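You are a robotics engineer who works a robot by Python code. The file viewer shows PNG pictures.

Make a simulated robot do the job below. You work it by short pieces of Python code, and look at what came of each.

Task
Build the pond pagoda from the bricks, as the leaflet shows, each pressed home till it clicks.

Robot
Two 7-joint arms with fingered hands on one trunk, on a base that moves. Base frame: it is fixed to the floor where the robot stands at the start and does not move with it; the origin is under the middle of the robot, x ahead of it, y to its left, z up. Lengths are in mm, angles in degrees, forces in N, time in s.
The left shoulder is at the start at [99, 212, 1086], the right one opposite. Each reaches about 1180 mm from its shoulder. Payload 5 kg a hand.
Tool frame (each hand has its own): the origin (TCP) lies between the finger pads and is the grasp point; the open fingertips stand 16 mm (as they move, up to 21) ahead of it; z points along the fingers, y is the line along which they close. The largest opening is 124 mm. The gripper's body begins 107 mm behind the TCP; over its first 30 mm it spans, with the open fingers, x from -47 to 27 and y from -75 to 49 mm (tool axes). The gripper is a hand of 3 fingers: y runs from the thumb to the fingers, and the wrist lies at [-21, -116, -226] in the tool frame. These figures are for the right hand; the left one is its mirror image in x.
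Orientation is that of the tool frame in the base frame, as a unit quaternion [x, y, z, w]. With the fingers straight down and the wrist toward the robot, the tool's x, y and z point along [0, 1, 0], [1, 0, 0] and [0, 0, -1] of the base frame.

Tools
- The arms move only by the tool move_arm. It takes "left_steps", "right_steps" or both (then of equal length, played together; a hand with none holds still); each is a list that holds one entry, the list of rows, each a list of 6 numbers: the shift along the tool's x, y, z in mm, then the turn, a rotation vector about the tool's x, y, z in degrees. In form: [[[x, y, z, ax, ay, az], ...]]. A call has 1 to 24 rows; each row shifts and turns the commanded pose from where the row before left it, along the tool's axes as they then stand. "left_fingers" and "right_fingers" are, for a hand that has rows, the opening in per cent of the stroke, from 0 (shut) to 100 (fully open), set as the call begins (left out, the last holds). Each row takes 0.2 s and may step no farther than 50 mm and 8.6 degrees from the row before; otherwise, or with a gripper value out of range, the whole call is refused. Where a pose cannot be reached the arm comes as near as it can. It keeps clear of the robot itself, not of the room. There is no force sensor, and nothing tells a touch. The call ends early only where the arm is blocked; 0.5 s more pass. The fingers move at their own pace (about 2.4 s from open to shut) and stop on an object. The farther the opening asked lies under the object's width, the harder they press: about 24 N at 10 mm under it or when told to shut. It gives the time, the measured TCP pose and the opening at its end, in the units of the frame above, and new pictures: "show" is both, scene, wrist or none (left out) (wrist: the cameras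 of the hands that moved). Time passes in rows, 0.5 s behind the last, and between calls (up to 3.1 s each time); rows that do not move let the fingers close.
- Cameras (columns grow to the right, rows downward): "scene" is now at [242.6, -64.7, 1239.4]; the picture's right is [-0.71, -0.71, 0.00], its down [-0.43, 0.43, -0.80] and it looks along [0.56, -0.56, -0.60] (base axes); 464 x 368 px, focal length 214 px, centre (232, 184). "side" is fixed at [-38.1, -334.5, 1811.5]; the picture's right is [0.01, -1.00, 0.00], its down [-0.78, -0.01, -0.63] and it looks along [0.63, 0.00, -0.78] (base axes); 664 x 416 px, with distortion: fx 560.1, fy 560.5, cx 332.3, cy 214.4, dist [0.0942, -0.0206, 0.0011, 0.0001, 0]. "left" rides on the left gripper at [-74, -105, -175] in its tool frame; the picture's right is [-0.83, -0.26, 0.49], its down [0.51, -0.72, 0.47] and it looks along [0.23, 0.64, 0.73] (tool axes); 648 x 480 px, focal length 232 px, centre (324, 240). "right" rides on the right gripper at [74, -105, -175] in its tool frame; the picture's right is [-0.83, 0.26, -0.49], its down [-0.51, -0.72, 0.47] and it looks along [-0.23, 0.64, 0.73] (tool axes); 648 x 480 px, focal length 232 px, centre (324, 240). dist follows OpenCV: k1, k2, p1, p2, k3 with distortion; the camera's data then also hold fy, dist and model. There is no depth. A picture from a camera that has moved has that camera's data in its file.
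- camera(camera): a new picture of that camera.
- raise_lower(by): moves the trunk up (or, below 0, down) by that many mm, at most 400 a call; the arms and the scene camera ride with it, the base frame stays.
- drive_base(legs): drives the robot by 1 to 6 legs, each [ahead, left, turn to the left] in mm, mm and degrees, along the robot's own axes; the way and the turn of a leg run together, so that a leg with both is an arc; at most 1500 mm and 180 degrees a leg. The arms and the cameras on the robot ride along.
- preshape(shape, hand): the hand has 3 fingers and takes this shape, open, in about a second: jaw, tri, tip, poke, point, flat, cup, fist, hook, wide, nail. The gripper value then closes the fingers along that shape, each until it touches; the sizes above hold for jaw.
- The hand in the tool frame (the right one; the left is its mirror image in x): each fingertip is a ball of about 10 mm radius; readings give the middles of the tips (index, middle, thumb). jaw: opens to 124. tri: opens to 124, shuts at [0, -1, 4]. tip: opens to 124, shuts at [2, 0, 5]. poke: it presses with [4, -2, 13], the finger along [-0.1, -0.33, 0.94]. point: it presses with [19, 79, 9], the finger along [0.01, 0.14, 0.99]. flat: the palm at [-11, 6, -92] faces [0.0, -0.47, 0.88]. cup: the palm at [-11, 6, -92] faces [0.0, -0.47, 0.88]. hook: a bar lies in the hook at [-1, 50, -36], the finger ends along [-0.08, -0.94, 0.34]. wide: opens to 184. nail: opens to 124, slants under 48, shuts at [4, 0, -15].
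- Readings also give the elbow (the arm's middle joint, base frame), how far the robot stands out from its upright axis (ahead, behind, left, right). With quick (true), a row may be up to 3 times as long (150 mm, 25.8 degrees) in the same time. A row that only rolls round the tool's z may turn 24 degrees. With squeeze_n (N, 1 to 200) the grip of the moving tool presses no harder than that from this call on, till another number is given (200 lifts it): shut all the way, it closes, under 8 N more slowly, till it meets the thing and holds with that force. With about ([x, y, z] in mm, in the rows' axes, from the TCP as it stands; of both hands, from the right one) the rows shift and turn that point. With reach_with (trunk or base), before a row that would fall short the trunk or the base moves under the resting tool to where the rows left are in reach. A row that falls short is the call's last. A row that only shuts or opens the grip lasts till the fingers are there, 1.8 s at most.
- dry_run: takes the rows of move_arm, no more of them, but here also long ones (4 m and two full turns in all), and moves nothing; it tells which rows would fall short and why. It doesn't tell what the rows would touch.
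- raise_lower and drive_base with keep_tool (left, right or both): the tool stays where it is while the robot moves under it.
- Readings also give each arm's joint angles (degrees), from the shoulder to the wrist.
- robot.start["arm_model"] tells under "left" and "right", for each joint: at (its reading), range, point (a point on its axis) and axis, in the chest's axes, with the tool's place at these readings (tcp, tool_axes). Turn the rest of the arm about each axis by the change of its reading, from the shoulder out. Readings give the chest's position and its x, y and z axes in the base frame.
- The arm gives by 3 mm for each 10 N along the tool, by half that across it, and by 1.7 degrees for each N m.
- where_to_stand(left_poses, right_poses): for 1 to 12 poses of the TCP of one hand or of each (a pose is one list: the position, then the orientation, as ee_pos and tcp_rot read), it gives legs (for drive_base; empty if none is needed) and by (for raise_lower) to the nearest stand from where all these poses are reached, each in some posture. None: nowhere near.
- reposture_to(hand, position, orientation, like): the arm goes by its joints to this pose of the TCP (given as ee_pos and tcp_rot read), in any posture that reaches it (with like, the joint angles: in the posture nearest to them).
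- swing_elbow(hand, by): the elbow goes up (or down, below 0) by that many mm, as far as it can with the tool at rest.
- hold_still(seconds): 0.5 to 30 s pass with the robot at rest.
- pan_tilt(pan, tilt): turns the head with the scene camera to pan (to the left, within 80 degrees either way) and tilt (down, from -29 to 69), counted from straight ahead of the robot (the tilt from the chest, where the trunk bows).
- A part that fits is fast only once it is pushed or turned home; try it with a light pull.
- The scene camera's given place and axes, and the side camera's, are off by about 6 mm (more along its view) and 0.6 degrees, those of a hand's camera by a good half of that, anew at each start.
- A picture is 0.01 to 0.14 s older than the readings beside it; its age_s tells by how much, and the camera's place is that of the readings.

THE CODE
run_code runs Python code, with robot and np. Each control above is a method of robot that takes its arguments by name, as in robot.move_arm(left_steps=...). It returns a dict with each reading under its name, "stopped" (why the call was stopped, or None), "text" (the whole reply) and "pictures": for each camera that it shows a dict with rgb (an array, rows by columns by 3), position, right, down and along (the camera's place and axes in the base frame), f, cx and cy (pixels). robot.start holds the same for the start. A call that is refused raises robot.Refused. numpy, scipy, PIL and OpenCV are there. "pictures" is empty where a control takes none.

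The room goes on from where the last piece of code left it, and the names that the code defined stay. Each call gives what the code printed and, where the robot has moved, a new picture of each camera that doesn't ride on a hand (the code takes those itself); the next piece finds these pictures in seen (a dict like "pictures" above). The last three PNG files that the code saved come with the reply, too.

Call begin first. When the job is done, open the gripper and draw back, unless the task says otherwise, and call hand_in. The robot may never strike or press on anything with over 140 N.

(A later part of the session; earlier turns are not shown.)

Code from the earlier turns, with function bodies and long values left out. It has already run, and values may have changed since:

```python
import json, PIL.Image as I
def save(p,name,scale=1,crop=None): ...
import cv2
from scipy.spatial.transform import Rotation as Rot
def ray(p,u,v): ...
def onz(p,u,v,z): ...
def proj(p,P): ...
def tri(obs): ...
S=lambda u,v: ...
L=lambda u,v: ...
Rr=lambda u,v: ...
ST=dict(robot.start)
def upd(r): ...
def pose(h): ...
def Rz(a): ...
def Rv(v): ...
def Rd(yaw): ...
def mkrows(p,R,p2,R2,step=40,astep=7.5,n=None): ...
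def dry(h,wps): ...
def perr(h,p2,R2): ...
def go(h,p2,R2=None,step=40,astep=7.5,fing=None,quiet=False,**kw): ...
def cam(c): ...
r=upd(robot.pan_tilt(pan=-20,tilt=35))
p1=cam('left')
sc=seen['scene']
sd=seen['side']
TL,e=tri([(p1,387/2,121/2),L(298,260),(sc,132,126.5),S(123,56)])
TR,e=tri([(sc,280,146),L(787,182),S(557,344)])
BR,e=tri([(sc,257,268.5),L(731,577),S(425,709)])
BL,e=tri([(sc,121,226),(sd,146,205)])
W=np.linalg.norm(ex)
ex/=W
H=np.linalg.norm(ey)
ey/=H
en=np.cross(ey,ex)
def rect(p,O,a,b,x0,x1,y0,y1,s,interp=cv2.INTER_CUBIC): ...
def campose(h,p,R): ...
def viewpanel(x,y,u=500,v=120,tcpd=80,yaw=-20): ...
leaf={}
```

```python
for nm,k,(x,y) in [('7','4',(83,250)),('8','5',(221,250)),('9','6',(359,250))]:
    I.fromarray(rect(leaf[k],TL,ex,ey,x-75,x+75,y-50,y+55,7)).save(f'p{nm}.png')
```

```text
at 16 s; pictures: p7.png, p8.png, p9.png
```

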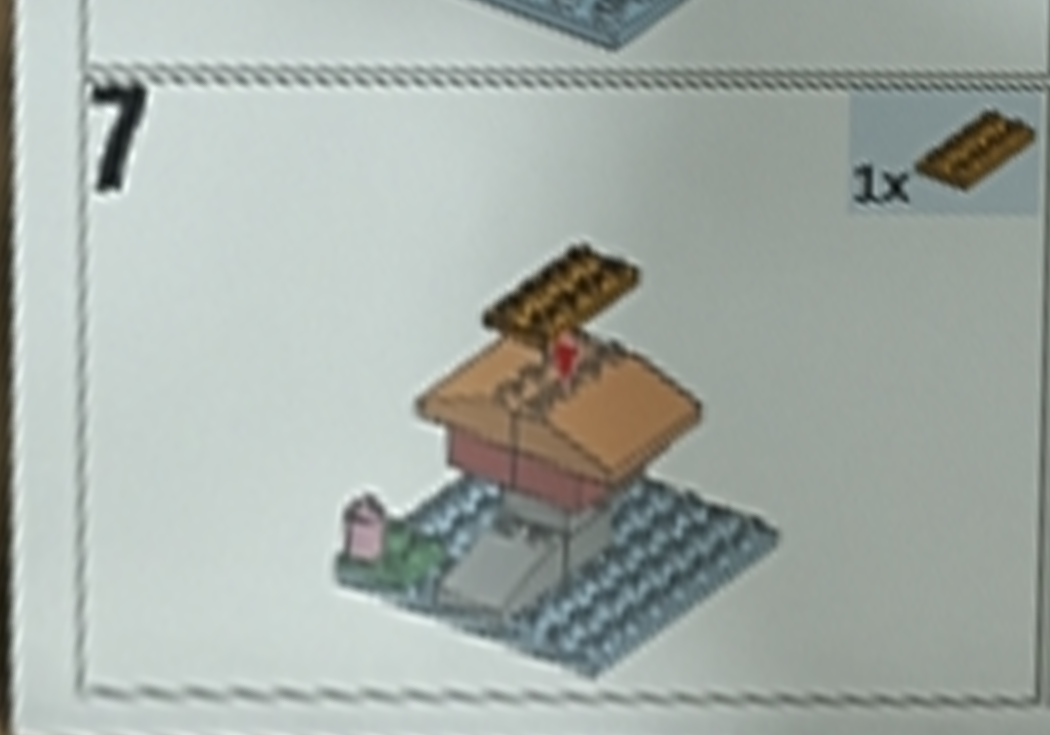

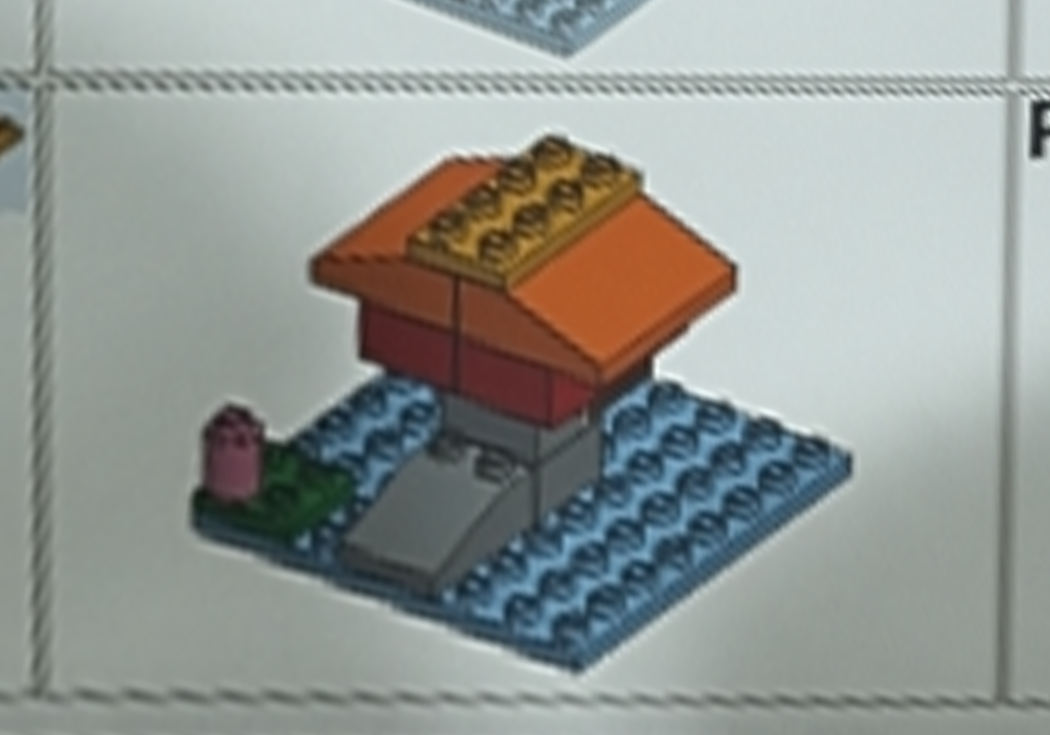

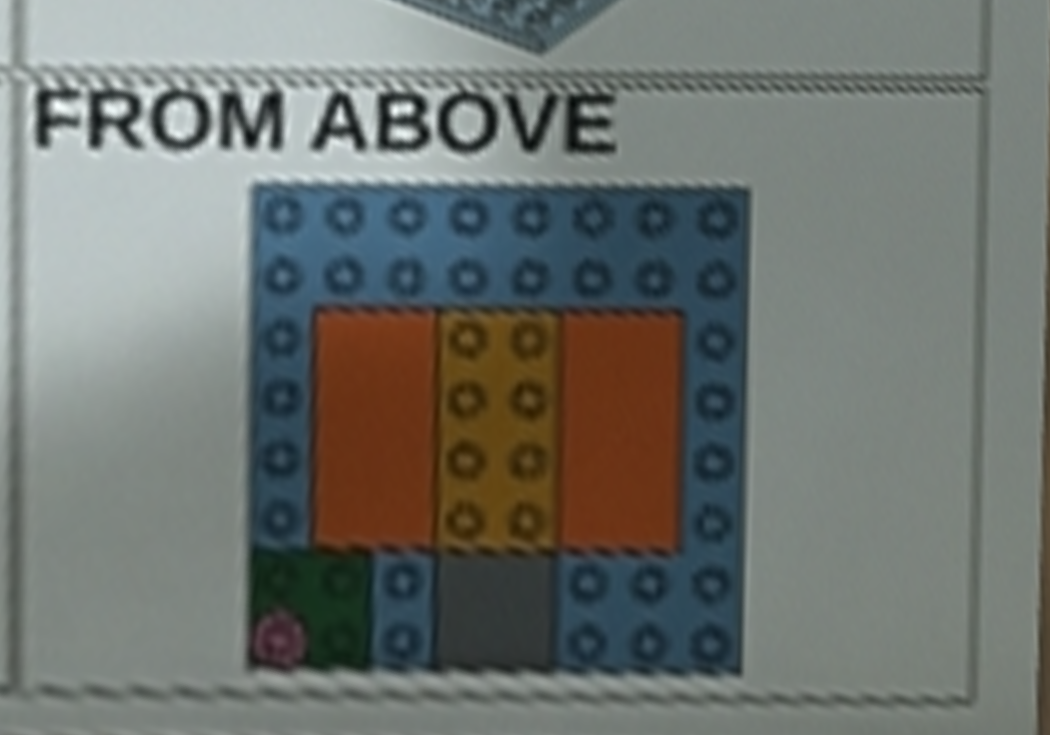

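```python
sd=cam('side'); sc=cam('scene')
ZT=770
for n,uv in dict(tFR=(474.5,176.3),tNR=(418.7,398.5),tNL=(21,269),tFL=(160,99)).items(): print(n,onz(sd,*uv,ZT))
print('floor corner',onz(sd,570,362,0),onz(sd,440,324,0),onz(sd,560,412,0))
print('scene floor right wall',onz(sc,387,315,0),onz(sc,425,366,0))
for n,uv in dict(red1=(301,164),or1=(348,162),gslope=(375,183),brown=(416,174),grey1=(450,182),or2=(420,203),green=(372,208),pink=(381,224),grey2=(405,226),plate=(374,270),yellow=(333,324),red2=(387,341),standR=(330,251)).items(): print(n,onz(sd,*uv,ZT+10))
I.fromarray(rect(sd,(1100,200,ZT+5),(0,-1,0),(-1,0,0),0,1000,0,800,1.2)).save('a.png')
print(ST['right_ee_pos'],ST['right_elbow'],ST['stands out'])
```

```text
tFR [ 932.07 -685.95  770.  ]
tNR [ 364.09 -493.56  770.  ]
tNL [650.07 344.3  770.  ]
tFL [1223.91  162.25  770.  ]
floor corner [  796.37 -1130.13    -0.  ] [ 929.61 -712.7     0.  ] [  628.48 -1053.31     0.  ]
scene floor right wall [  485.66 -1005.3      0.  ] [ 266.2 -973.1    0. ]
red1 [ 963.21 -247.84  780.  ]
or1 [ 971.15 -368.01  780.  ]
gslope [ 899.04 -434.22  780.  ]
brown [ 930.06 -538.26  780.  ]
grey1 [ 903.33 -619.69  780.  ]
or2 [ 834.8 -539.6  780. ]
green [ 818.41 -423.75  780.  ]
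pink [ 769.99 -442.9   780.  ]
grey2 [ 764.5  -498.39  780.  ]
plate [ 642.   -421.33  780.  ]
yellow [ 510.6  -332.27  780.  ]
red2 [ 474.2  -440.14  780.  ]
standR [ 692.08 -324.45  780.  ]
[539.4, -662.1, 1019.4] [-17.6, -633.5, 1287.3] [920.0, 297.0, 654.0, 754.0]
at 16 s; pictures: a.png
```

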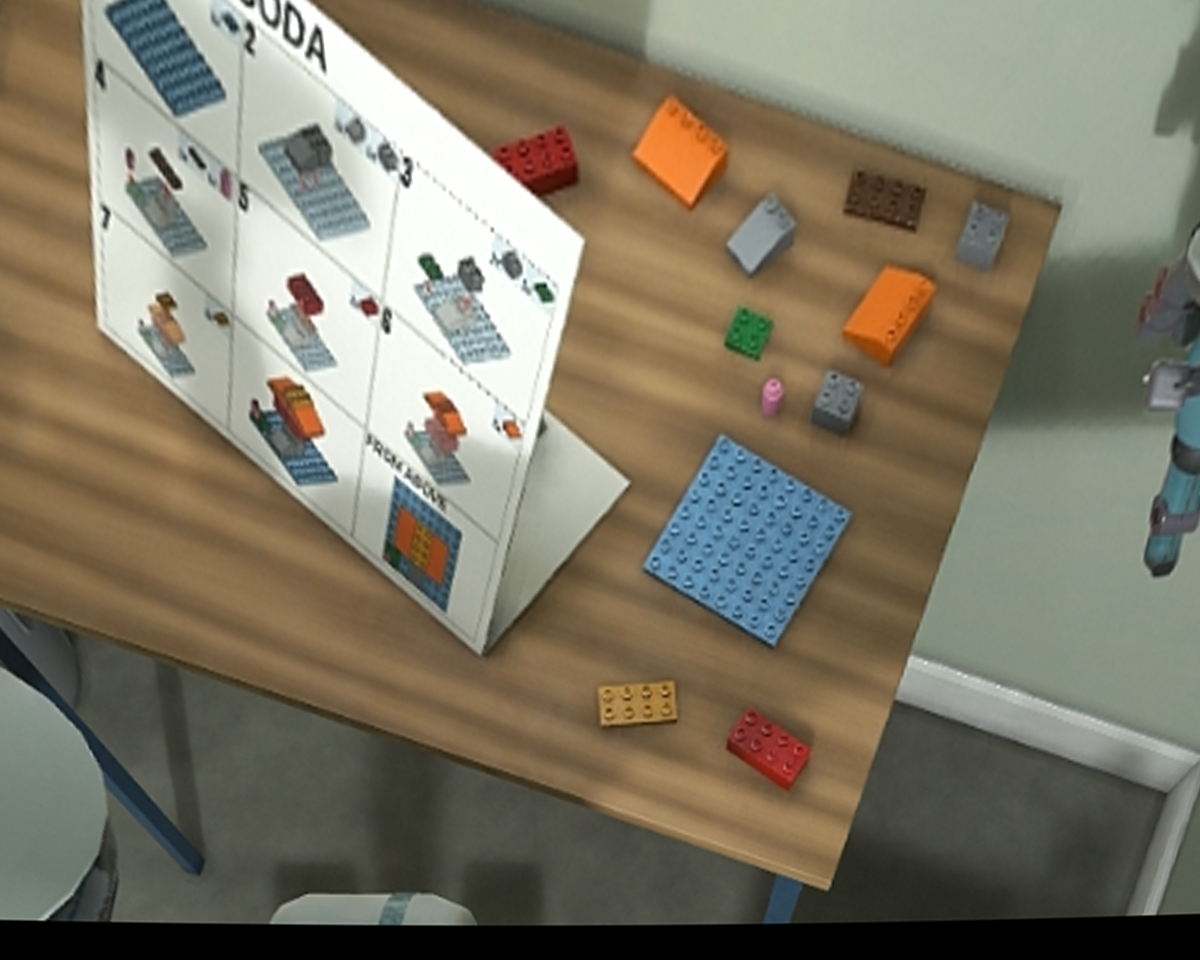

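```python
go('left',(700,260,1000),Rd(-20))
CMD={h:pose(h) for h in('left','right')}
LOG=[]
WN=np.array([-0.946,0.325,0]);WP=np.array([932,-686,0]);RN=np.array([0.325,0.946,0]);RP=np.array([796,-1130,0])
def status(h='right'):
    p,R=pose(h);e=perr(h,*CMD[h]);el=np.array(ST[h+'_elbow'])
    print(f"t{ST['t']:.0f} {h} {p} err {e[0]} {e[1]} w {ST[h+'_width']} q {ST[h+'_joint angles']} elbow {el} wall {(el-RP)@RN:.0f}")
def mv(p2=None,R2=None,h='right',step=40,astep=7.5,fing=None,quiet=False,n=None,extra=0,**kw):
    p,R=CMD[h]
    if R2 is None: R2=R
    if p2 is None: p2=p
    rows=mkrows(p,R,p2,R2,step,astep,n)+[[0.]*6]*extra
    for i in range(0,len(rows),24):
        a={h+'_steps':[rows[i:i+24]]}
        if fing is not None: a[h+'_fingers']=fing
        r=upd(robot.move_arm(**a,**kw))
        if r['stopped']:
            print('STOPPED',r['stopped']);CMD[h]=pose(h);status(h);raise RuntimeError('stopped')
    CMD[h]=(np.array(p2,float),R2.copy())
    LOG.append((h,CMD[h],pose(h)))
    if not quiet: status(h)
    return r
def shot(h='right'):
    p=dict(cam(h));p['tcp']=pose(h);p['cmd']=CMD[h];p['tips']=np.array(ST[h+'_fingertips']);p['h']=h
    return p
print(dry('right',[((600,-520,1000),Rd(20)),((640,-450,880),Rd(20))]))
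mv((600,-520,1000),Rd(20),fing=45)
mv((650,-470,870),Rd(20))
c1=shot();save(c1,'r.png',2)
print(r['text'])
```

```text
left at [699.3, 258.5, 999.4] err [-0.7 -1.5 -0.6] [-0.13  0.19  0.05] w 13.7 q [124.8, 66.7, -70.5, 119.0, 78.7, -75.0, 33.5]
every row is in reach
right fingertips at the last pose, as now bent (base frame): [[704.0, -417.0, 877.0], [714.0, -440.0, 876.0], [573.0, -474.0, 879.0]]
t19 right [ 600.5 -519.5 1000.9] err [0.5 0.5 0.9] [-0.07 -0.09  0.36] w 66.3 q [62.6, 109.0, -22.0, 114.2, 110.9, -51.2, -5.3] elbow [  64.7 -668.9 1231.3] wall 199
t21 right [ 651.8 -470.4  870.1] err [ 1.8 -0.4  0.1] [ 0.12 -0.23  0.11] w 55.1 q [43.7, 86.7, -4.9, 115.5, 84.2, -57.0, 6.8] elbow [ 134.8 -691.8 1068.6] wall 200
t: 6.8
left_ee_pos: [647.1, -113.7, 982.9]
left_tcp_rot: [0.707, 0.707, 0.0, -0.001]
left_width: 123.9
left_shape: jaw
left_fingertips: [[-9.2, 70.7, 4.0], [16.3, 72.1, 4.8], [0.2, -71.6, 1.9]]
left_joint angles: [116.7, 15.6, -64.5, 117.0, 51.2, -115.2, 82.0]
left_elbow: [563.4, 309.5, 1022.8]
right_ee_pos: [539.5, -662.0, 1019.3]
right_tcp_rot: [0.708, 0.707, 0.001, 0.0]
right_width: 123.6
right_shape: jaw
right_fingertips: [[9.0, 71.6, 4.1], [-15.3, 72.0, 5.8], [0.8, -72.0, 1.7]]
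right_joint angles: [72.6, 121.2, -40.1, 109.0, 115.4, -45.8, -2.9]
right_elbow: [-12.2, -634.9, 1286.6]
trunk travel left (down, up): [-275.0, 288.0]
robot x, y, heading: [0.4, -2.1, 0.1]
stands out: [743.0, 297.0, 392.0, 754.0]
chest position: [83.1, -0.3, 1098.5]
chest axes: [[0.8074, 0.0, -0.59], [0.0, 1.0, 0.0], [0.59, 0.0, 0.8074]]
head pan, tilt: [-20.1, 35.0]
at 21 s; pictures: scene, side, r.png
```

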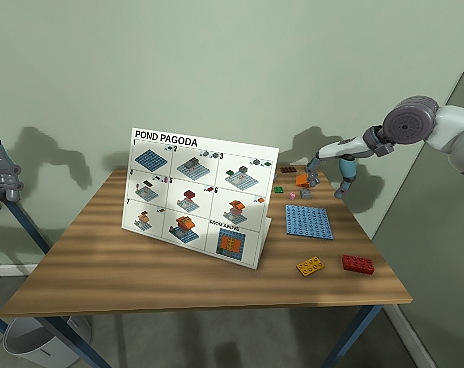

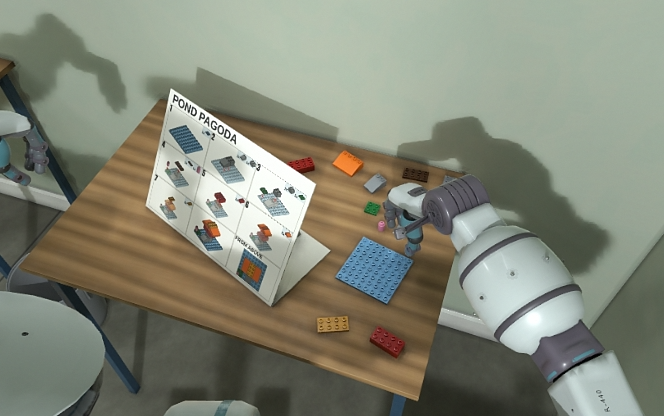

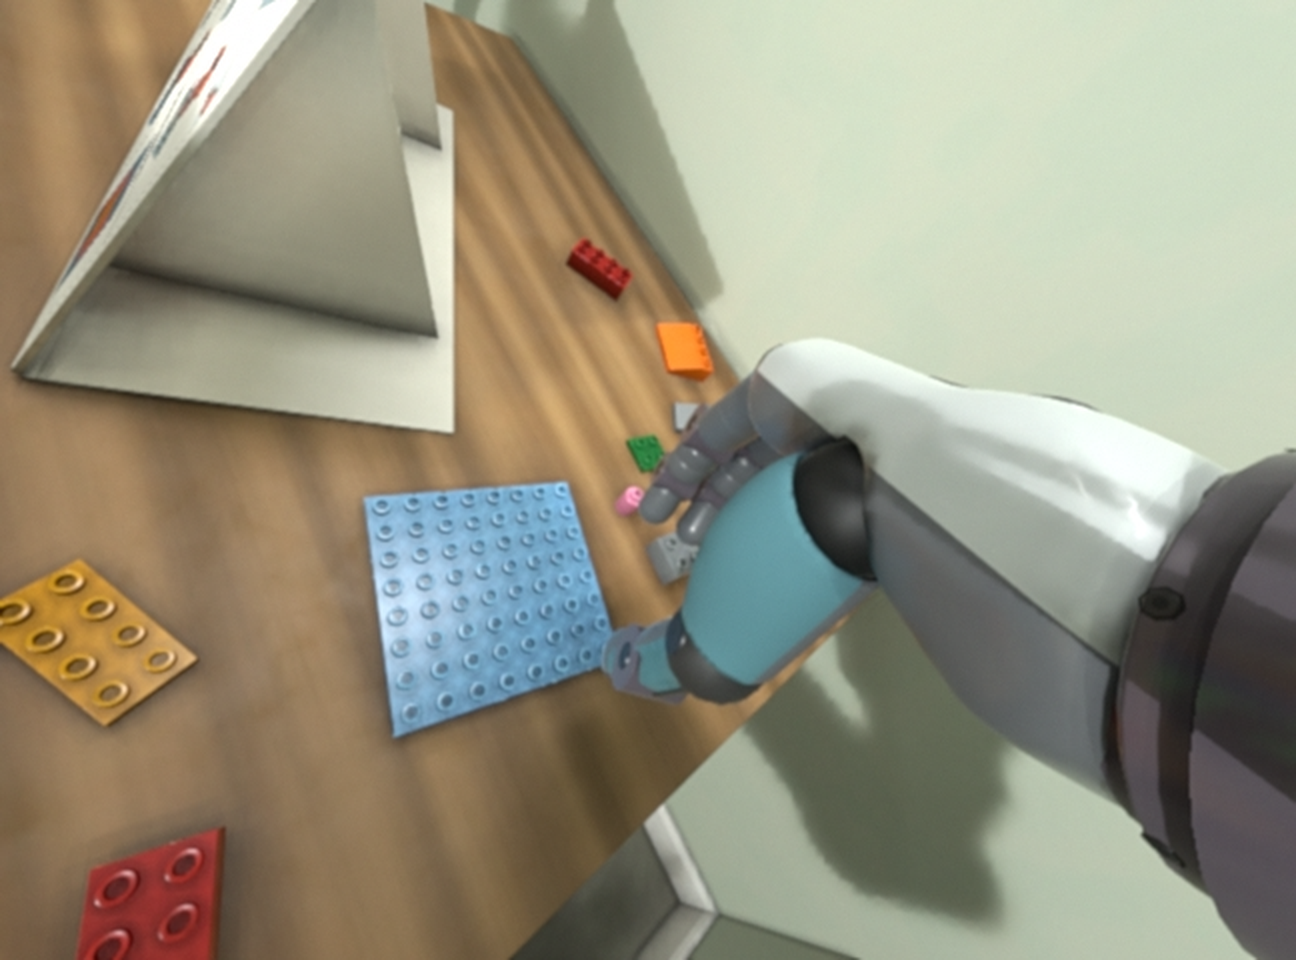

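```python
CAL=[c1]
def Rt(yaw,rx=0,ry=0): return Rd(yaw)@Rv((rx,ry,0))
ps_=[((700,-480,835),Rd(20)),((725,-420,850),Rd(59)),((690,-430,930),Rd(59)),((700,-470,850),Rt(30,-20,0)),((670,-500,850),Rt(0,0,-20)),((660,-505,835),Rd(-31)),((640,-510,940),Rd(-31)),((680,-490,860),Rt(-5,15,0))]
for p_,R_ in ps_:
    print(campose('right',np.array(p_),R_), np.array(p_)+R_@np.array([-21,-116,-226]))
print(dry('right',ps_))
```

```text
[ 576.02 -446.37 1010.  ] [ 598.18 -539.41 1061.  ]
[ 607.49 -471.89 1025.  ] [ 683.26 -530.25 1076.  ]
[ 572.49 -481.89 1105.  ] [ 648.26 -540.25 1156.  ]
[ 525.72 -485.17  978.53] [ 549.16 -581.34 1022.7 ]
[ 565.   -370.61  989.14] [ 554.   -442.44 1069.55]
[ 608.11 -387.49 1010.  ] [ 549.75 -463.26 1061.  ]
[ 588.11 -392.49 1115.  ] [ 529.75 -468.26 1166.  ]
[ 630.53 -411.39 1056.21] [ 624.82 -506.25 1108.32]
every row is in reach
right fingertips at the last pose, as now bent (base frame): [[714.0, -484.0, 846.0], [713.0, -508.0, 846.0], [640.0, -486.0, 867.0]]
at 21 s; pictures: scene, side
```

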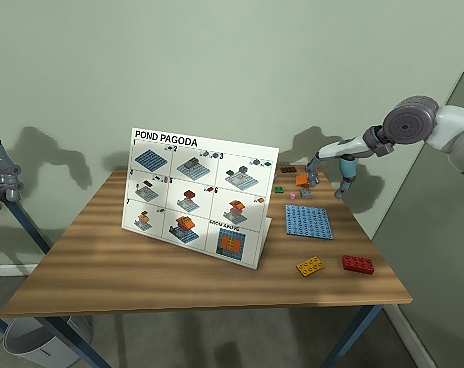

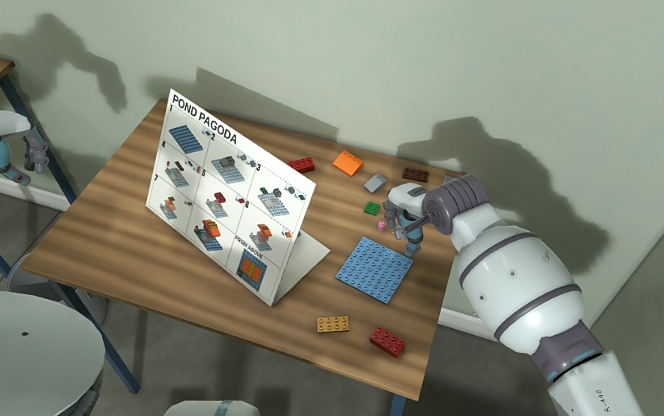

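```python
for p_,R_ in ps_:
    mv(p_,R_,step=30,astep=6,extra=1); CAL.append(shot())
def grid(ims,cols):
    ims=[np.asarray(i).astype('uint8') for i in ims]
    while len(ims)%cols: ims.append(np.zeros_like(ims[0]))
    return np.vstack([np.hstack(ims[i:i+cols]) for i in range(0,len(ims),cols)])
I.fromarray(grid([c['rgb'] for c in CAL],3)).save('a.png')
```

```text
t22 right [ 701.4 -477.9  836.5] err [1.4 2.1 1.5] [ 0.12 -0.23  0.11] w 55.3 q [57.6, 72.9, -13.2, 108.1, 76.3, -66.3, 1.8] elbow [ 183.7 -666.8  966.6] wall 239
t24 right [ 725.5 -418.5  851. ] err [0.5 1.5 1. ] [-0.09 -0.33  0.15] w 55.3 q [74.5, 60.1, -20.6, 96.6, 91.4, -83.7, -38.3] elbow [ 279.5 -618.6  918.1] wall 316
t25 right [ 690.7 -430.9  929.7] err [ 0.7 -0.9 -0.3] [-0.12 -0.44 -0.21] w 55.3 q [77.1, 64.2, -17.1, 100.7, 96.2, -88.5, -34.0] elbow [ 266.8 -634.7  950.4] wall 297
t27 right [ 700.7 -470.9  851. ] err [ 0.7 -0.9  1. ] [0.07 0.03 0.22] w 55.3 q [33.1, 69.6, 11.0, 109.9, 89.4, -49.0, -19.2] elbow [ 128.  -661.2  928.5] wall 226
t29 right [ 671.1 -499.   849.9] err [ 1.1  1.  -0.1] [-0.03 -0.31  0.14] w 55.3 q [57.7, 72.6, -14.8, 121.8, 44.6, -82.7, 26.7] elbow [ 188.8 -666.9  960.9] wall 241
t31 right [ 659.4 -505.3  835.5] err [-0.6 -0.3  0.5] [ 0.23 -0.4   0.08] w 55.3 q [49.4, 69.2, -4.4, 120.9, 44.5, -89.2, 57.9] elbow [ 174.9 -658.7  929.5] wall 244
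t32 right [ 641.4 -510.   940.2] err [1.4 0.  0.2] [-0.14 -0.21  0.08] w 55.3 q [58.0, 73.3, -1.9, 122.3, 53.5, -97.2, 56.2] elbow [ 183.2 -669.9  971.9] wall 236
t34 right [ 680.5 -489.9  861.4] err [0.5 0.1 1.4] [ 0.17 -0.38  0.24] w 55.3 q [68.6, 64.7, -14.4, 107.3, 63.7, -95.3, 26.1] elbow [ 241.9 -641.7  928.4] wall 282
at 34 s; pictures: scene, side, a.png
```

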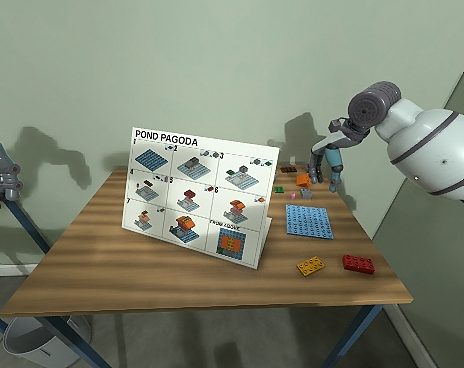

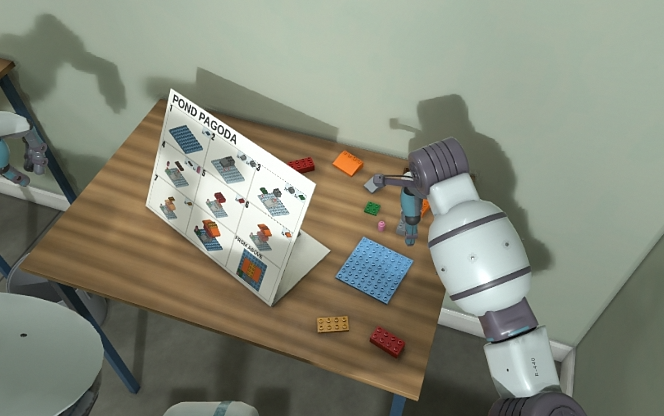

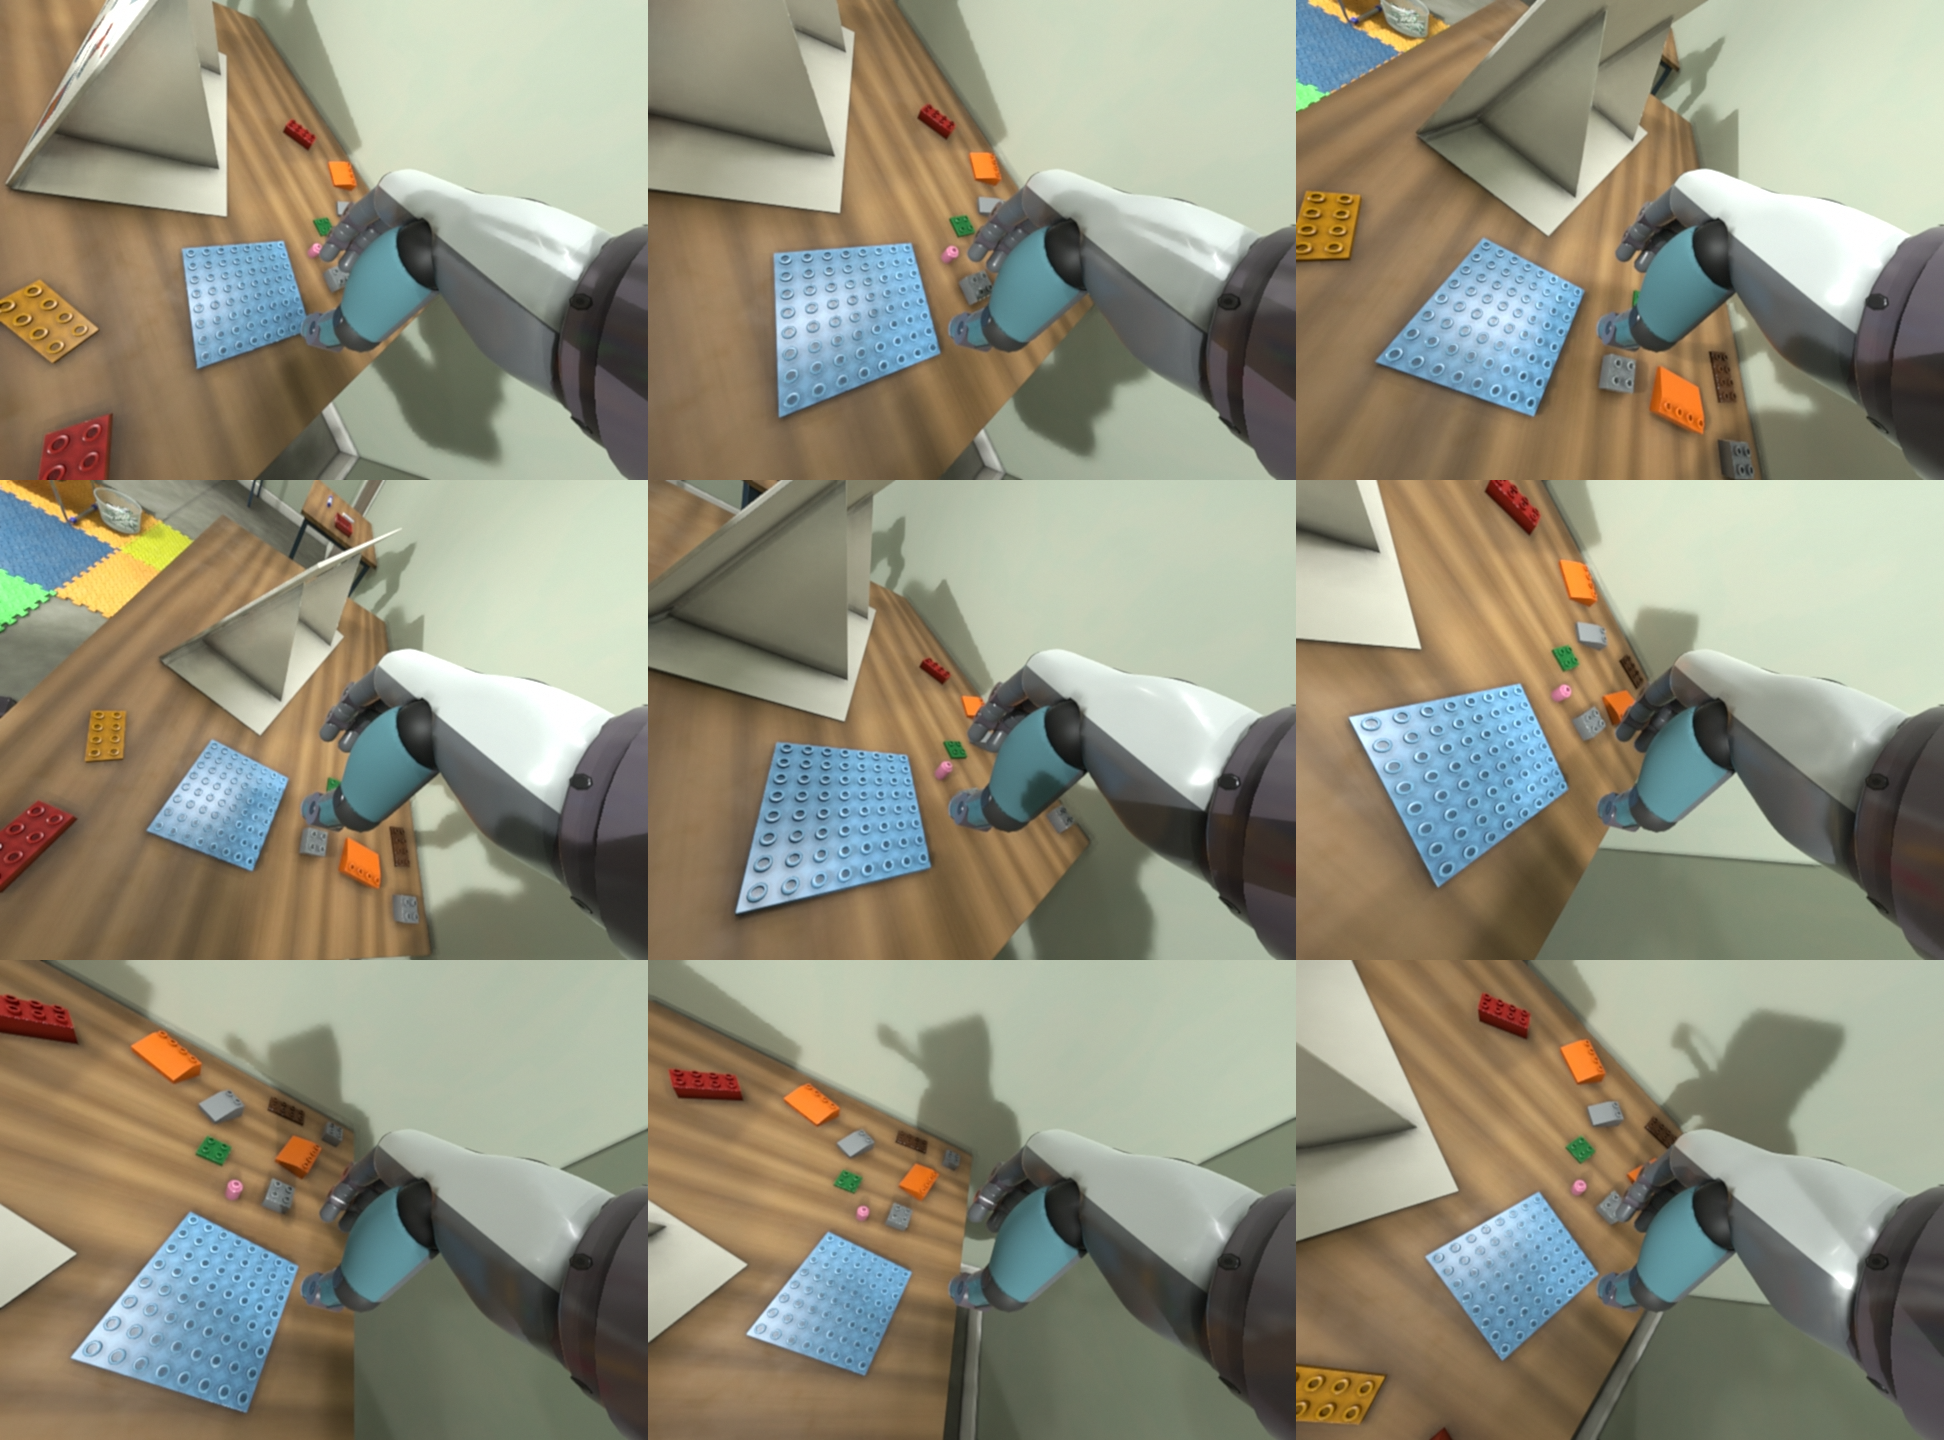

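```python
cs=[[(183,248),(284,241),None,(197,368)],[(774-648,253),(911-648,244),(940-648,353),(780-648,417)],[(1483-1296,237),(1584-1296,290),(1535-1296,416),(1376-1296,363)],
[(212,739-480),(288,777-480),(252,870-480),(147,830-480)],[(776-648,742-480),(908-648,755-480),(931-648,866-480),(736-648,913-480)],[(1349-1296,716-480),(1521-1296,684-480),(1568-1296,790-480),(1438-1296,887-480)],
[(71,1357-960),(191,1212-960),(299,1264-960),(248,1412-960)],[(747-648,1335-960),(829-648,1232-960),(912-648,1271-960),(865-648,1375-960)],[(1426-1296,1256-960),(1538-1296,1191-960),(1598-1296,1274-960),(1502-1296,1359-960)]]
C4=[]
for j in range(4):
    ob=[(CAL[i],*cs[i][j]) for i in range(9) if cs[i][j] is not None]
    X,e=tri(ob);print(X,e);C4.append(X)
C4=np.array(C4);print([np.linalg.norm(C4[i]-C4[(i+1)%4]) for i in range(4)],C4.mean(0))
v=(C4[1]-C4[0]+C4[2]-C4[3]);yaw0=np.degrees(np.arctan2(v[1],v[0]));print(yaw0)
ev=Rz(yaw0)@np.array([1,0,0.]);eu=Rz(yaw0)@np.array([0,-1,0.])
I.fromarray(grid([rect(CAL[i],C4.mean(0),eu,-ev,-75,75,-75,75,4) for i in (1,2,4,5,6,8)],3)).save('a.png')
```

```text
[ 616.53 -335.03  774.2 ] [0.8, 0.9, 1.5, 1.9, 1.0, 2.2, 2.8, 2.3, 1.2]
[ 722.53 -398.22  775.4 ] [0.1, 1.6, 1.3, 3.0, 0.8, 1.8, 2.7, 1.3, 1.7]
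[ 660.92 -505.06  773.91] [0.5, 2.4, 1.6, 0.7, 3.6, 3.4, 1.5, 0.6]
[ 553.61 -442.34  772.7 ] [1.3, 0.9, 1.8, 1.7, 1.0, 2.2, 3.4, 1.8, 1.4]
[np.float64(123.41451074194089), np.float64(123.33427119382368), np.float64(124.2992513005023), np.float64(124.4114084735503)] [ 638.39 -420.16  774.05]
-30.552229035343085
at 34 s; pictures: a.png
```

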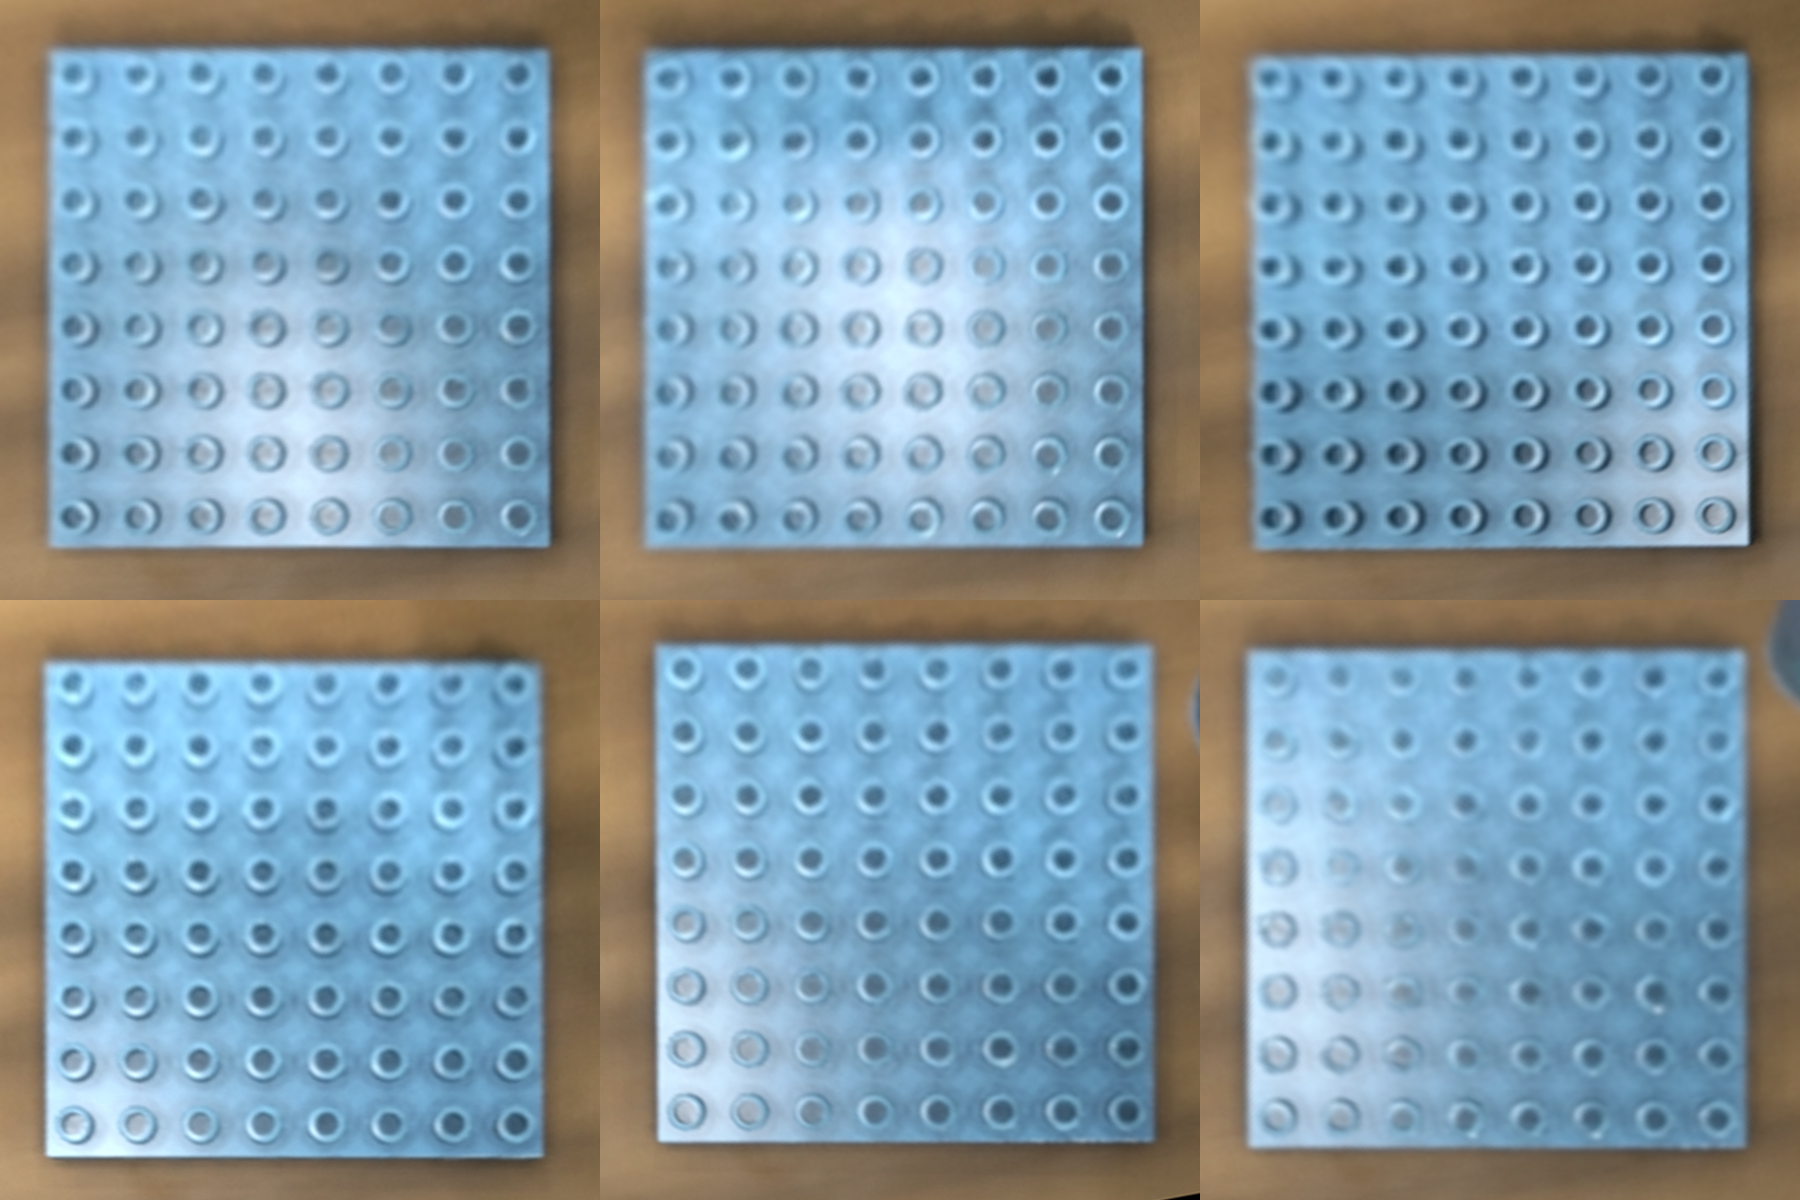

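```python
from scipy.optimize import least_squares
from scipy.ndimage import map_coordinates, gaussian_filter1d
def Tm(p,R):
    T=np.eye(4);T[:3,:3]=R;T[:3,3]=p;return T
def dT(x): return Tm(x[:3],Rv(x[3:6]))
def inv(T): return np.linalg.inv(T)
def ap(T,P): return np.asarray(P,float)@T[:3,:3].T+T[:3,3]
def camT(p): 
    R=np.stack([p['right'],p['down'],p['along']],1);U,_,V=np.linalg.svd(R);return Tm(p['position'],U@V)
F=232.2
def pj(Pc): return np.stack([324+F*Pc[...,0]/Pc[...,2],240+F*Pc[...,1]/Pc[...,2]],-1)
Xs=[inv(Tm(*c['tcp']))@camT(c) for c in CAL]
X0=Tm(np.mean([x[:3,3] for x in Xs],0),Rot.from_matrix([x[:3,:3] for x in Xs]).mean().as_matrix());print(X0, np.std([x[:3,3] for x in Xs],0))
def edge_meas(img,uv,nrm,rng=3.0,along=1.5,chan=None):
    # returns offset along normal and strength
    ts=np.arange(-rng-1.5,rng+1.51,0.25);tg=np.stack([-nrm[:,1],nrm[:,0]],1)
    prof=0
    for a in(-along,-along/2,0,along/2,along):
        P=uv[:,None,:]+ts[None,:,None]*nrm[:,None,:]+a*tg[:,None,:]
        prof=prof+cv2.remap(img,P[...,0].astype('float32'),P[...,1].astype('float32'),cv2.INTER_CUBIC,borderMode=cv2.BORDER_REPLICATE)/5
    g=gaussian_filter1d(prof,2,axis=1,order=1,mode='nearest')*4
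    m=np.linalg.norm(g,axis=2) if chan is None else np.abs(g@np.array(chan,float))
    ok=np.abs(ts)<=rng
    ismax=np.zeros_like(m,bool);ismax[:,1:-1]=(m[:,1:-1]>=m[:,:-2])&(m[:,1:-1]>m[:,2:])
    sc=m*ismax*ok*np.exp(-0.5*(ts/(rng*0.9))**2)
    k=sc.argmax(1);k=np.clip(k,1,len(ts)-2);i=np.arange(len(k))
    a,b,c=m[i,k-1],m[i,k],m[i,k+1]
    off=ts[k]+0.25*0.5*(a-c)/np.minimum(a-2*b+c,-1e-6)
    return off,np.where(sc.max(1)>0,b,0)
PO=0.0  # pixel centre offset
def plate_pts(n=30):
    t=np.linspace(-0.46,0.46,n);P=[];D=[]
    for s in(-.5,.5):
        P+=[(a,s,0) for a in t];D+=[(1,0,0)]*n;P+=[(s,a,0) for a in t];D+=[(0,1,0)]*n
    return np.array(P),np.array(D,float)
def measure(img,Tco,P,D,rng,chan=None):
    uv=pj(ap(Tco,P));d=pj(ap(Tco,P+D*0.5))-uv;d/=np.linalg.norm(d,axis=1)[:,None]
    n=np.stack([d[:,1],-d[:,0]],1)
    off,st=edge_meas(img,uv,n,rng,chan=chan)
    st[(uv[:,0]<4)|(uv[:,0]>643)|(uv[:,1]<4)|(uv[:,1]>475)]=0
    return uv+n*off[:,None],n,st
PP,PD=plate_pts()
M=[]
for i,c in enumerate(CAL):
    img=c['rgb'].astype('float32');c['img']=img
    ob=np.array([(-.5,.5,0),(.5,.5,0),(.5,-.5,0),(-.5,-.5,0)])*128
    uv=np.array([q if q is not None else (309,330) for q in cs[i]],float)
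    ok,rv,tv=cv2.solvePnP(ob,uv,np.array([[F,0,324],[0,F,240],[0,0,1]]),None,flags=cv2.SOLVEPNP_IPPE)
    T=Tm(tv[:,0],cv2.Rodrigues(rv)[0])
    for rng in(4,2.5,2):
        q,n,st=measure(img,T,PP*128,PD,rng,chan=(0,0,1));w=st>8
        s=least_squares(lambda x:((pj(ap(T@dT(x),PP[w]*128))-q[w])*n[w]).sum(1),np.zeros(6),loss='cauchy',f_scale=0.2);T=T@dT(s.x)
    M.append((q[w],n[w],PP[w],T))
    Tw=Tm(*c['tcp'])@X0@T
    print(i,w.sum(),np.median(np.abs(s.fun)).round(3),Tw[:3,3],Rot.from_matrix(Tw[:3,:3]).as_euler('xyz',degrees=True))
def calib(which,size=None):
    def f(x):
        X=X0@dT(x[:6]);Tp=Tm(x[6:9],Rz(x[9]));s=size or x[10];r=[]
        for i,(q,n,P,_) in enumerate(M):
            e=x[11+6*i:17+6*i];T=inv(Tm(*CAL[i][which])@dT(e)@X)@Tp
            r.append(np.arcsinh(((pj(ap(T,P*s))-q)*n).sum(1)/0.2)*0.4);r.append(e/np.array([.5,.5,.5,.15,.15,.15]))
        r.append(x[:6]/np.array([3,3,3,.4,.4,.4]))
        return np.concatenate(r)
    x=np.r_[np.zeros(6),638,-420,774,-30.5,128,np.zeros(6*len(M))]
    s=least_squares(f,x);print(which,s.cost,s.x[:11]);print(s.x[11:].reshape(-1,6).std(0));return s
s1=calib('tcp');s2=calib('cmd');s3=calib('tcp',127.8);s4=calib('cmd',127.8)
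```

```text
[[  -0.83   -0.51   -0.23   72.85]
 [   0.26   -0.72    0.64 -104.95]
 [  -0.49    0.47    0.73 -175.06]
 [   0.      0.      0.      1.  ]] [0.94 1.15 0.94]
0 117 0.071 [ 640.98 -419.42  766.63] [  0.39   0.49 -30.35]
1 120 0.079 [ 642.05 -418.79  766.81] [  0.53   0.41 -30.43]
2 120 0.04 [ 639.68 -416.64  767.14] [ -0.15   0.34 -30.22]
3 120 0.055 [ 639.97 -418.11  766.43] [  0.06   0.45 -30.58]
4 120 0.075 [ 640.48 -419.71  768.31] [  0.38   0.82 -30.05]
5 120 0.078 [ 640.6  -419.69  766.37] [  0.26   0.43 -30.48]
6 120 0.092 [ 638.56 -421.36  766.31] [  0.09  -0.24 -30.41]
7 120 0.057 [ 640.16 -420.26  767.05] [  0.33  -0.17 -30.49]
8 120 0.062 [ 640.39 -420.08  765.93] [ -0.14   0.19 -30.61]
tcp 40.79018341426263 [  -4.35    1.03   -1.73    0.04    0.27   -0.54  637.88 -418.79  765.03  -30.11  128.18]
[0.43 0.45 0.36 0.07 0.07 0.07]
cmd 39.92592170403149 [  -3.24   -0.12   -4.92   -0.      0.49   -0.37  636.95 -419.15  765.6   -30.46  129.35]
[0.46 0.26 0.28 0.07 0.08 0.07]
tcp 41.012594066658245 [  -4.44    1.13   -1.22    0.04    0.27   -0.54  637.88 -418.87  765.37  -30.12 1459.21]
[0.42 0.45 0.38 0.07 0.07 0.07]
cmd 43.5982514746062 [   -3.63     0.28    -2.84    -0.03     0.49    -0.35   636.97  -419.44   766.96   -30.49 -7641.3 ]
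[0.47 0.28 0.45 0.08 0.08 0.07]
at 34 s; pictures: none, as the robot has not moved
```

```python
for c in CAL:
    T=camT(c)@inv(X0);c['viacam']=(T[:3,3],T[:3,:3])
    print(c['viacam'][0]-c['tcp'][0],c['viacam'][0]-c['cmd'][0],Rot.from_matrix(c['viacam'][1]@c['tcp'][1].T).as_rotvec(degrees=True),Rot.from_matrix(c['viacam'][1]@c['cmd'][1].T).as_rotvec(degrees=True))
s5=calib('viacam');s6=calib('viacam',127.8)
print(s6.x[11:].reshape(-1,6))
print(s4.x[11:].reshape(-1,6))
print(CAL[0]['position'],repr(CAL[0]['right'].tolist()))
```

```text
[ 0.21  0.85 -0.14] [ 2.01  0.45 -0.04] [ 0.08  0.12 -0.02] [ 0.2  -0.11  0.09]
[-1.33 -1.02  0.74] [0.07 1.08 2.24] [-0.    0.06 -0.07] [ 0.12 -0.17  0.04]
[ 0.87 -1.24 -0.1 ] [1.37 0.26 0.9 ] [ 0.1  -0.09 -0.14] [ 0.   -0.42  0.01]
[-1.15  0.58  0.7 ] [-0.45 -0.32  0.4 ] [0.07 0.1  0.21] [-0.05 -0.34 -0.01]
[ 1.65  2.06 -1.37] [ 2.35  1.16 -0.37] [-0.15 -0.08 -0.03] [-0.07 -0.05  0.19]
[-1.03  0.23  0.57] [0.07 1.23 0.47] [ 0.17 -0.01 -0.02] [ 0.14 -0.31  0.12]
[ 1.59 -1.37  0.71] [ 0.99 -1.67  1.21] [-0.19  0.03 -0.06] [ 0.04 -0.37  0.02]
[-0.88 -0.97 -0.28] [ 0.52 -0.97 -0.08] [0.1  0.01 0.1 ] [-0.04 -0.21  0.17]
[-0.76  0.61  0.09] [-0.26  0.71  1.49] [-0.13  0.03  0.03] [ 0.04 -0.35  0.26]
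viacam 51.247622531777175 [  -3.12   -0.4    -4.18   -0.22    0.53   -0.12  637.86 -419.03  767.56  -30.68  128.48]
[0.58 0.62 0.54 0.08 0.08 0.03]
viacam 51.94605885807527 [  -3.29   -0.21   -3.27   -0.23    0.53   -0.1   637.86 -419.16  768.16  -30.71 -174.65]
[0.6  0.61 0.56 0.08 0.08 0.03]
[[-0.1  -0.28 -0.05  0.03 -0.07  0.  ]
 [ 0.51  0.21  0.62 -0.02 -0.06 -0.06]
 [ 0.45 -0.21  0.15  0.02  0.07  0.05]
 [-0.24  0.62  0.49 -0.11 -0.1   0.05]
 [-0.16 -0.86 -1.39  0.14 -0.03  0.02]
 [-1.35  0.79 -0.15 -0.07 -0.12 -0.01]
 [ 0.8  -1.06  0.33  0.13  0.11 -0.02]
 [ 0.37  0.31  0.24 -0.07  0.07  0.04]
 [-0.18  0.41 -0.27 -0.08  0.02 -0.02]]
[[-0.21  0.44  0.34 -0.04 -0.04  0.04]
 [ 1.31 -0.23 -0.51  0.04  0.16 -0.02]
 [-0.27 -0.04  0.22 -0.02 -0.06  0.1 ]
 [-0.23 -0.17  0.79  0.08 -0.12  0.06]
 [-0.05 -0.3  -0.21  0.08 -0.09 -0.04]
 [-0.18  0.16 -0.38 -0.12 -0.    0.02]
 [-0.28 -0.1  -0.29  0.02  0.06  0.03]
 [-0.03  0.47  0.54 -0.14 -0.07 -0.02]
 [ 0.04 -0.32 -0.5   0.04  0.06 -0.16]]
[ 528.1 -437.8 1044.9] [0.5298, -0.6915, 0.491]
at 34 s; pictures: none, as the robot has not moved
```

```python
LR=[l for l in LOG if l[0]=='right']
pc=np.mean([l[1][0] for l in LR],0)
def fG(x):
    G=Tm(pc+x[:3],Rv(x[3:]))@Tm(-pc,np.eye(3));r=[]
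    for _,c,m in LR:
        T=G@Tm(*c);r+=list((T[:3,3]-m[0])/0.7)+list(Rot.from_matrix(T[:3,:3]@m[1].T).as_rotvec(degrees=True)/0.12)
    return r
s=least_squares(fG,np.zeros(6));print(s.x,np.array(s.fun).reshape(-1,6).std(0))
G=Tm(pc+s.x[:3],Rv(s.x[3:]))@Tm(-pc,np.eye(3))
def blend(Ts,w):
    w=np.array(w,float)/sum(w);return (sum(a*T[:3,3] for a,T in zip(w,Ts)),Rot.from_matrix([T[:3,:3] for T in Ts]).mean(w).as_matrix())
for c in CAL:
    T=G@Tm(*c['cmd']);c['cmd2']=(T[:3,3],T[:3,:3]);c['best']=blend([T,Tm(*c['tcp']),Tm(*c['viacam'])],[.55,.3,.15])
T=G@Tm(*CMD['right']);CMD['right']=(T[:3,3],T[:3,:3])
s7=calib('cmd2',127.8);s8=calib('best');s9=calib('best',127.8)
XR=X0@dT(s9.x[:6]);TP=Tm(s9.x[6:9],Rz(s9.x[9]))
for i,c in enumerate(CAL): c['T']=Tm(*c['best'])@dT(s9.x[11+6*i:17+6*i])@XR
def aspic(c):
    T=c['T'];return dict(rgb=c['rgb'],position=T[:3,3],right=T[:3,0],down=T[:3,1],along=T[:3,2],f=F,cx=324,cy=240)
print(XR)
I.fromarray(grid([rect(aspic(CAL[i]),(1020,-200,762+z),(0,-1,0),(-1,0,0),0,480,0,300,2) for i,z in ((6,0),(2,0),(7,0),(3,0))],2)).save('a.png')
```

```text
[ 0.8   0.27  0.62  0.03 -0.25  0.13] [1.   1.33 0.83 1.05 1.15 1.18]
cmd2 42.697030517697044 [   -3.18    -0.2     -2.56    -0.13     0.39    -0.36   638.13  -419.19   767.57   -30.36 -6911.35]
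[0.48 0.32 0.45 0.08 0.08 0.07]
best 33.325929132689204 [  -3.3    -0.08   -3.69   -0.07    0.38   -0.39  638.01 -418.89  766.09  -30.31  128.86]
[0.33 0.25 0.22 0.06 0.05 0.06]
best 35.02663611942612 [  -3.57    0.2    -2.28   -0.09    0.37   -0.38  638.02 -419.09  767.02  -30.34 -459.04]
[0.33 0.26 0.34 0.06 0.05 0.06]
[[  -0.83   -0.51   -0.24   76.24]
 [   0.26   -0.72    0.64 -107.49]
 [  -0.5     0.47    0.73 -174.88]
 [   0.      0.      0.      1.  ]]
at 34 s; pictures: a.png
```

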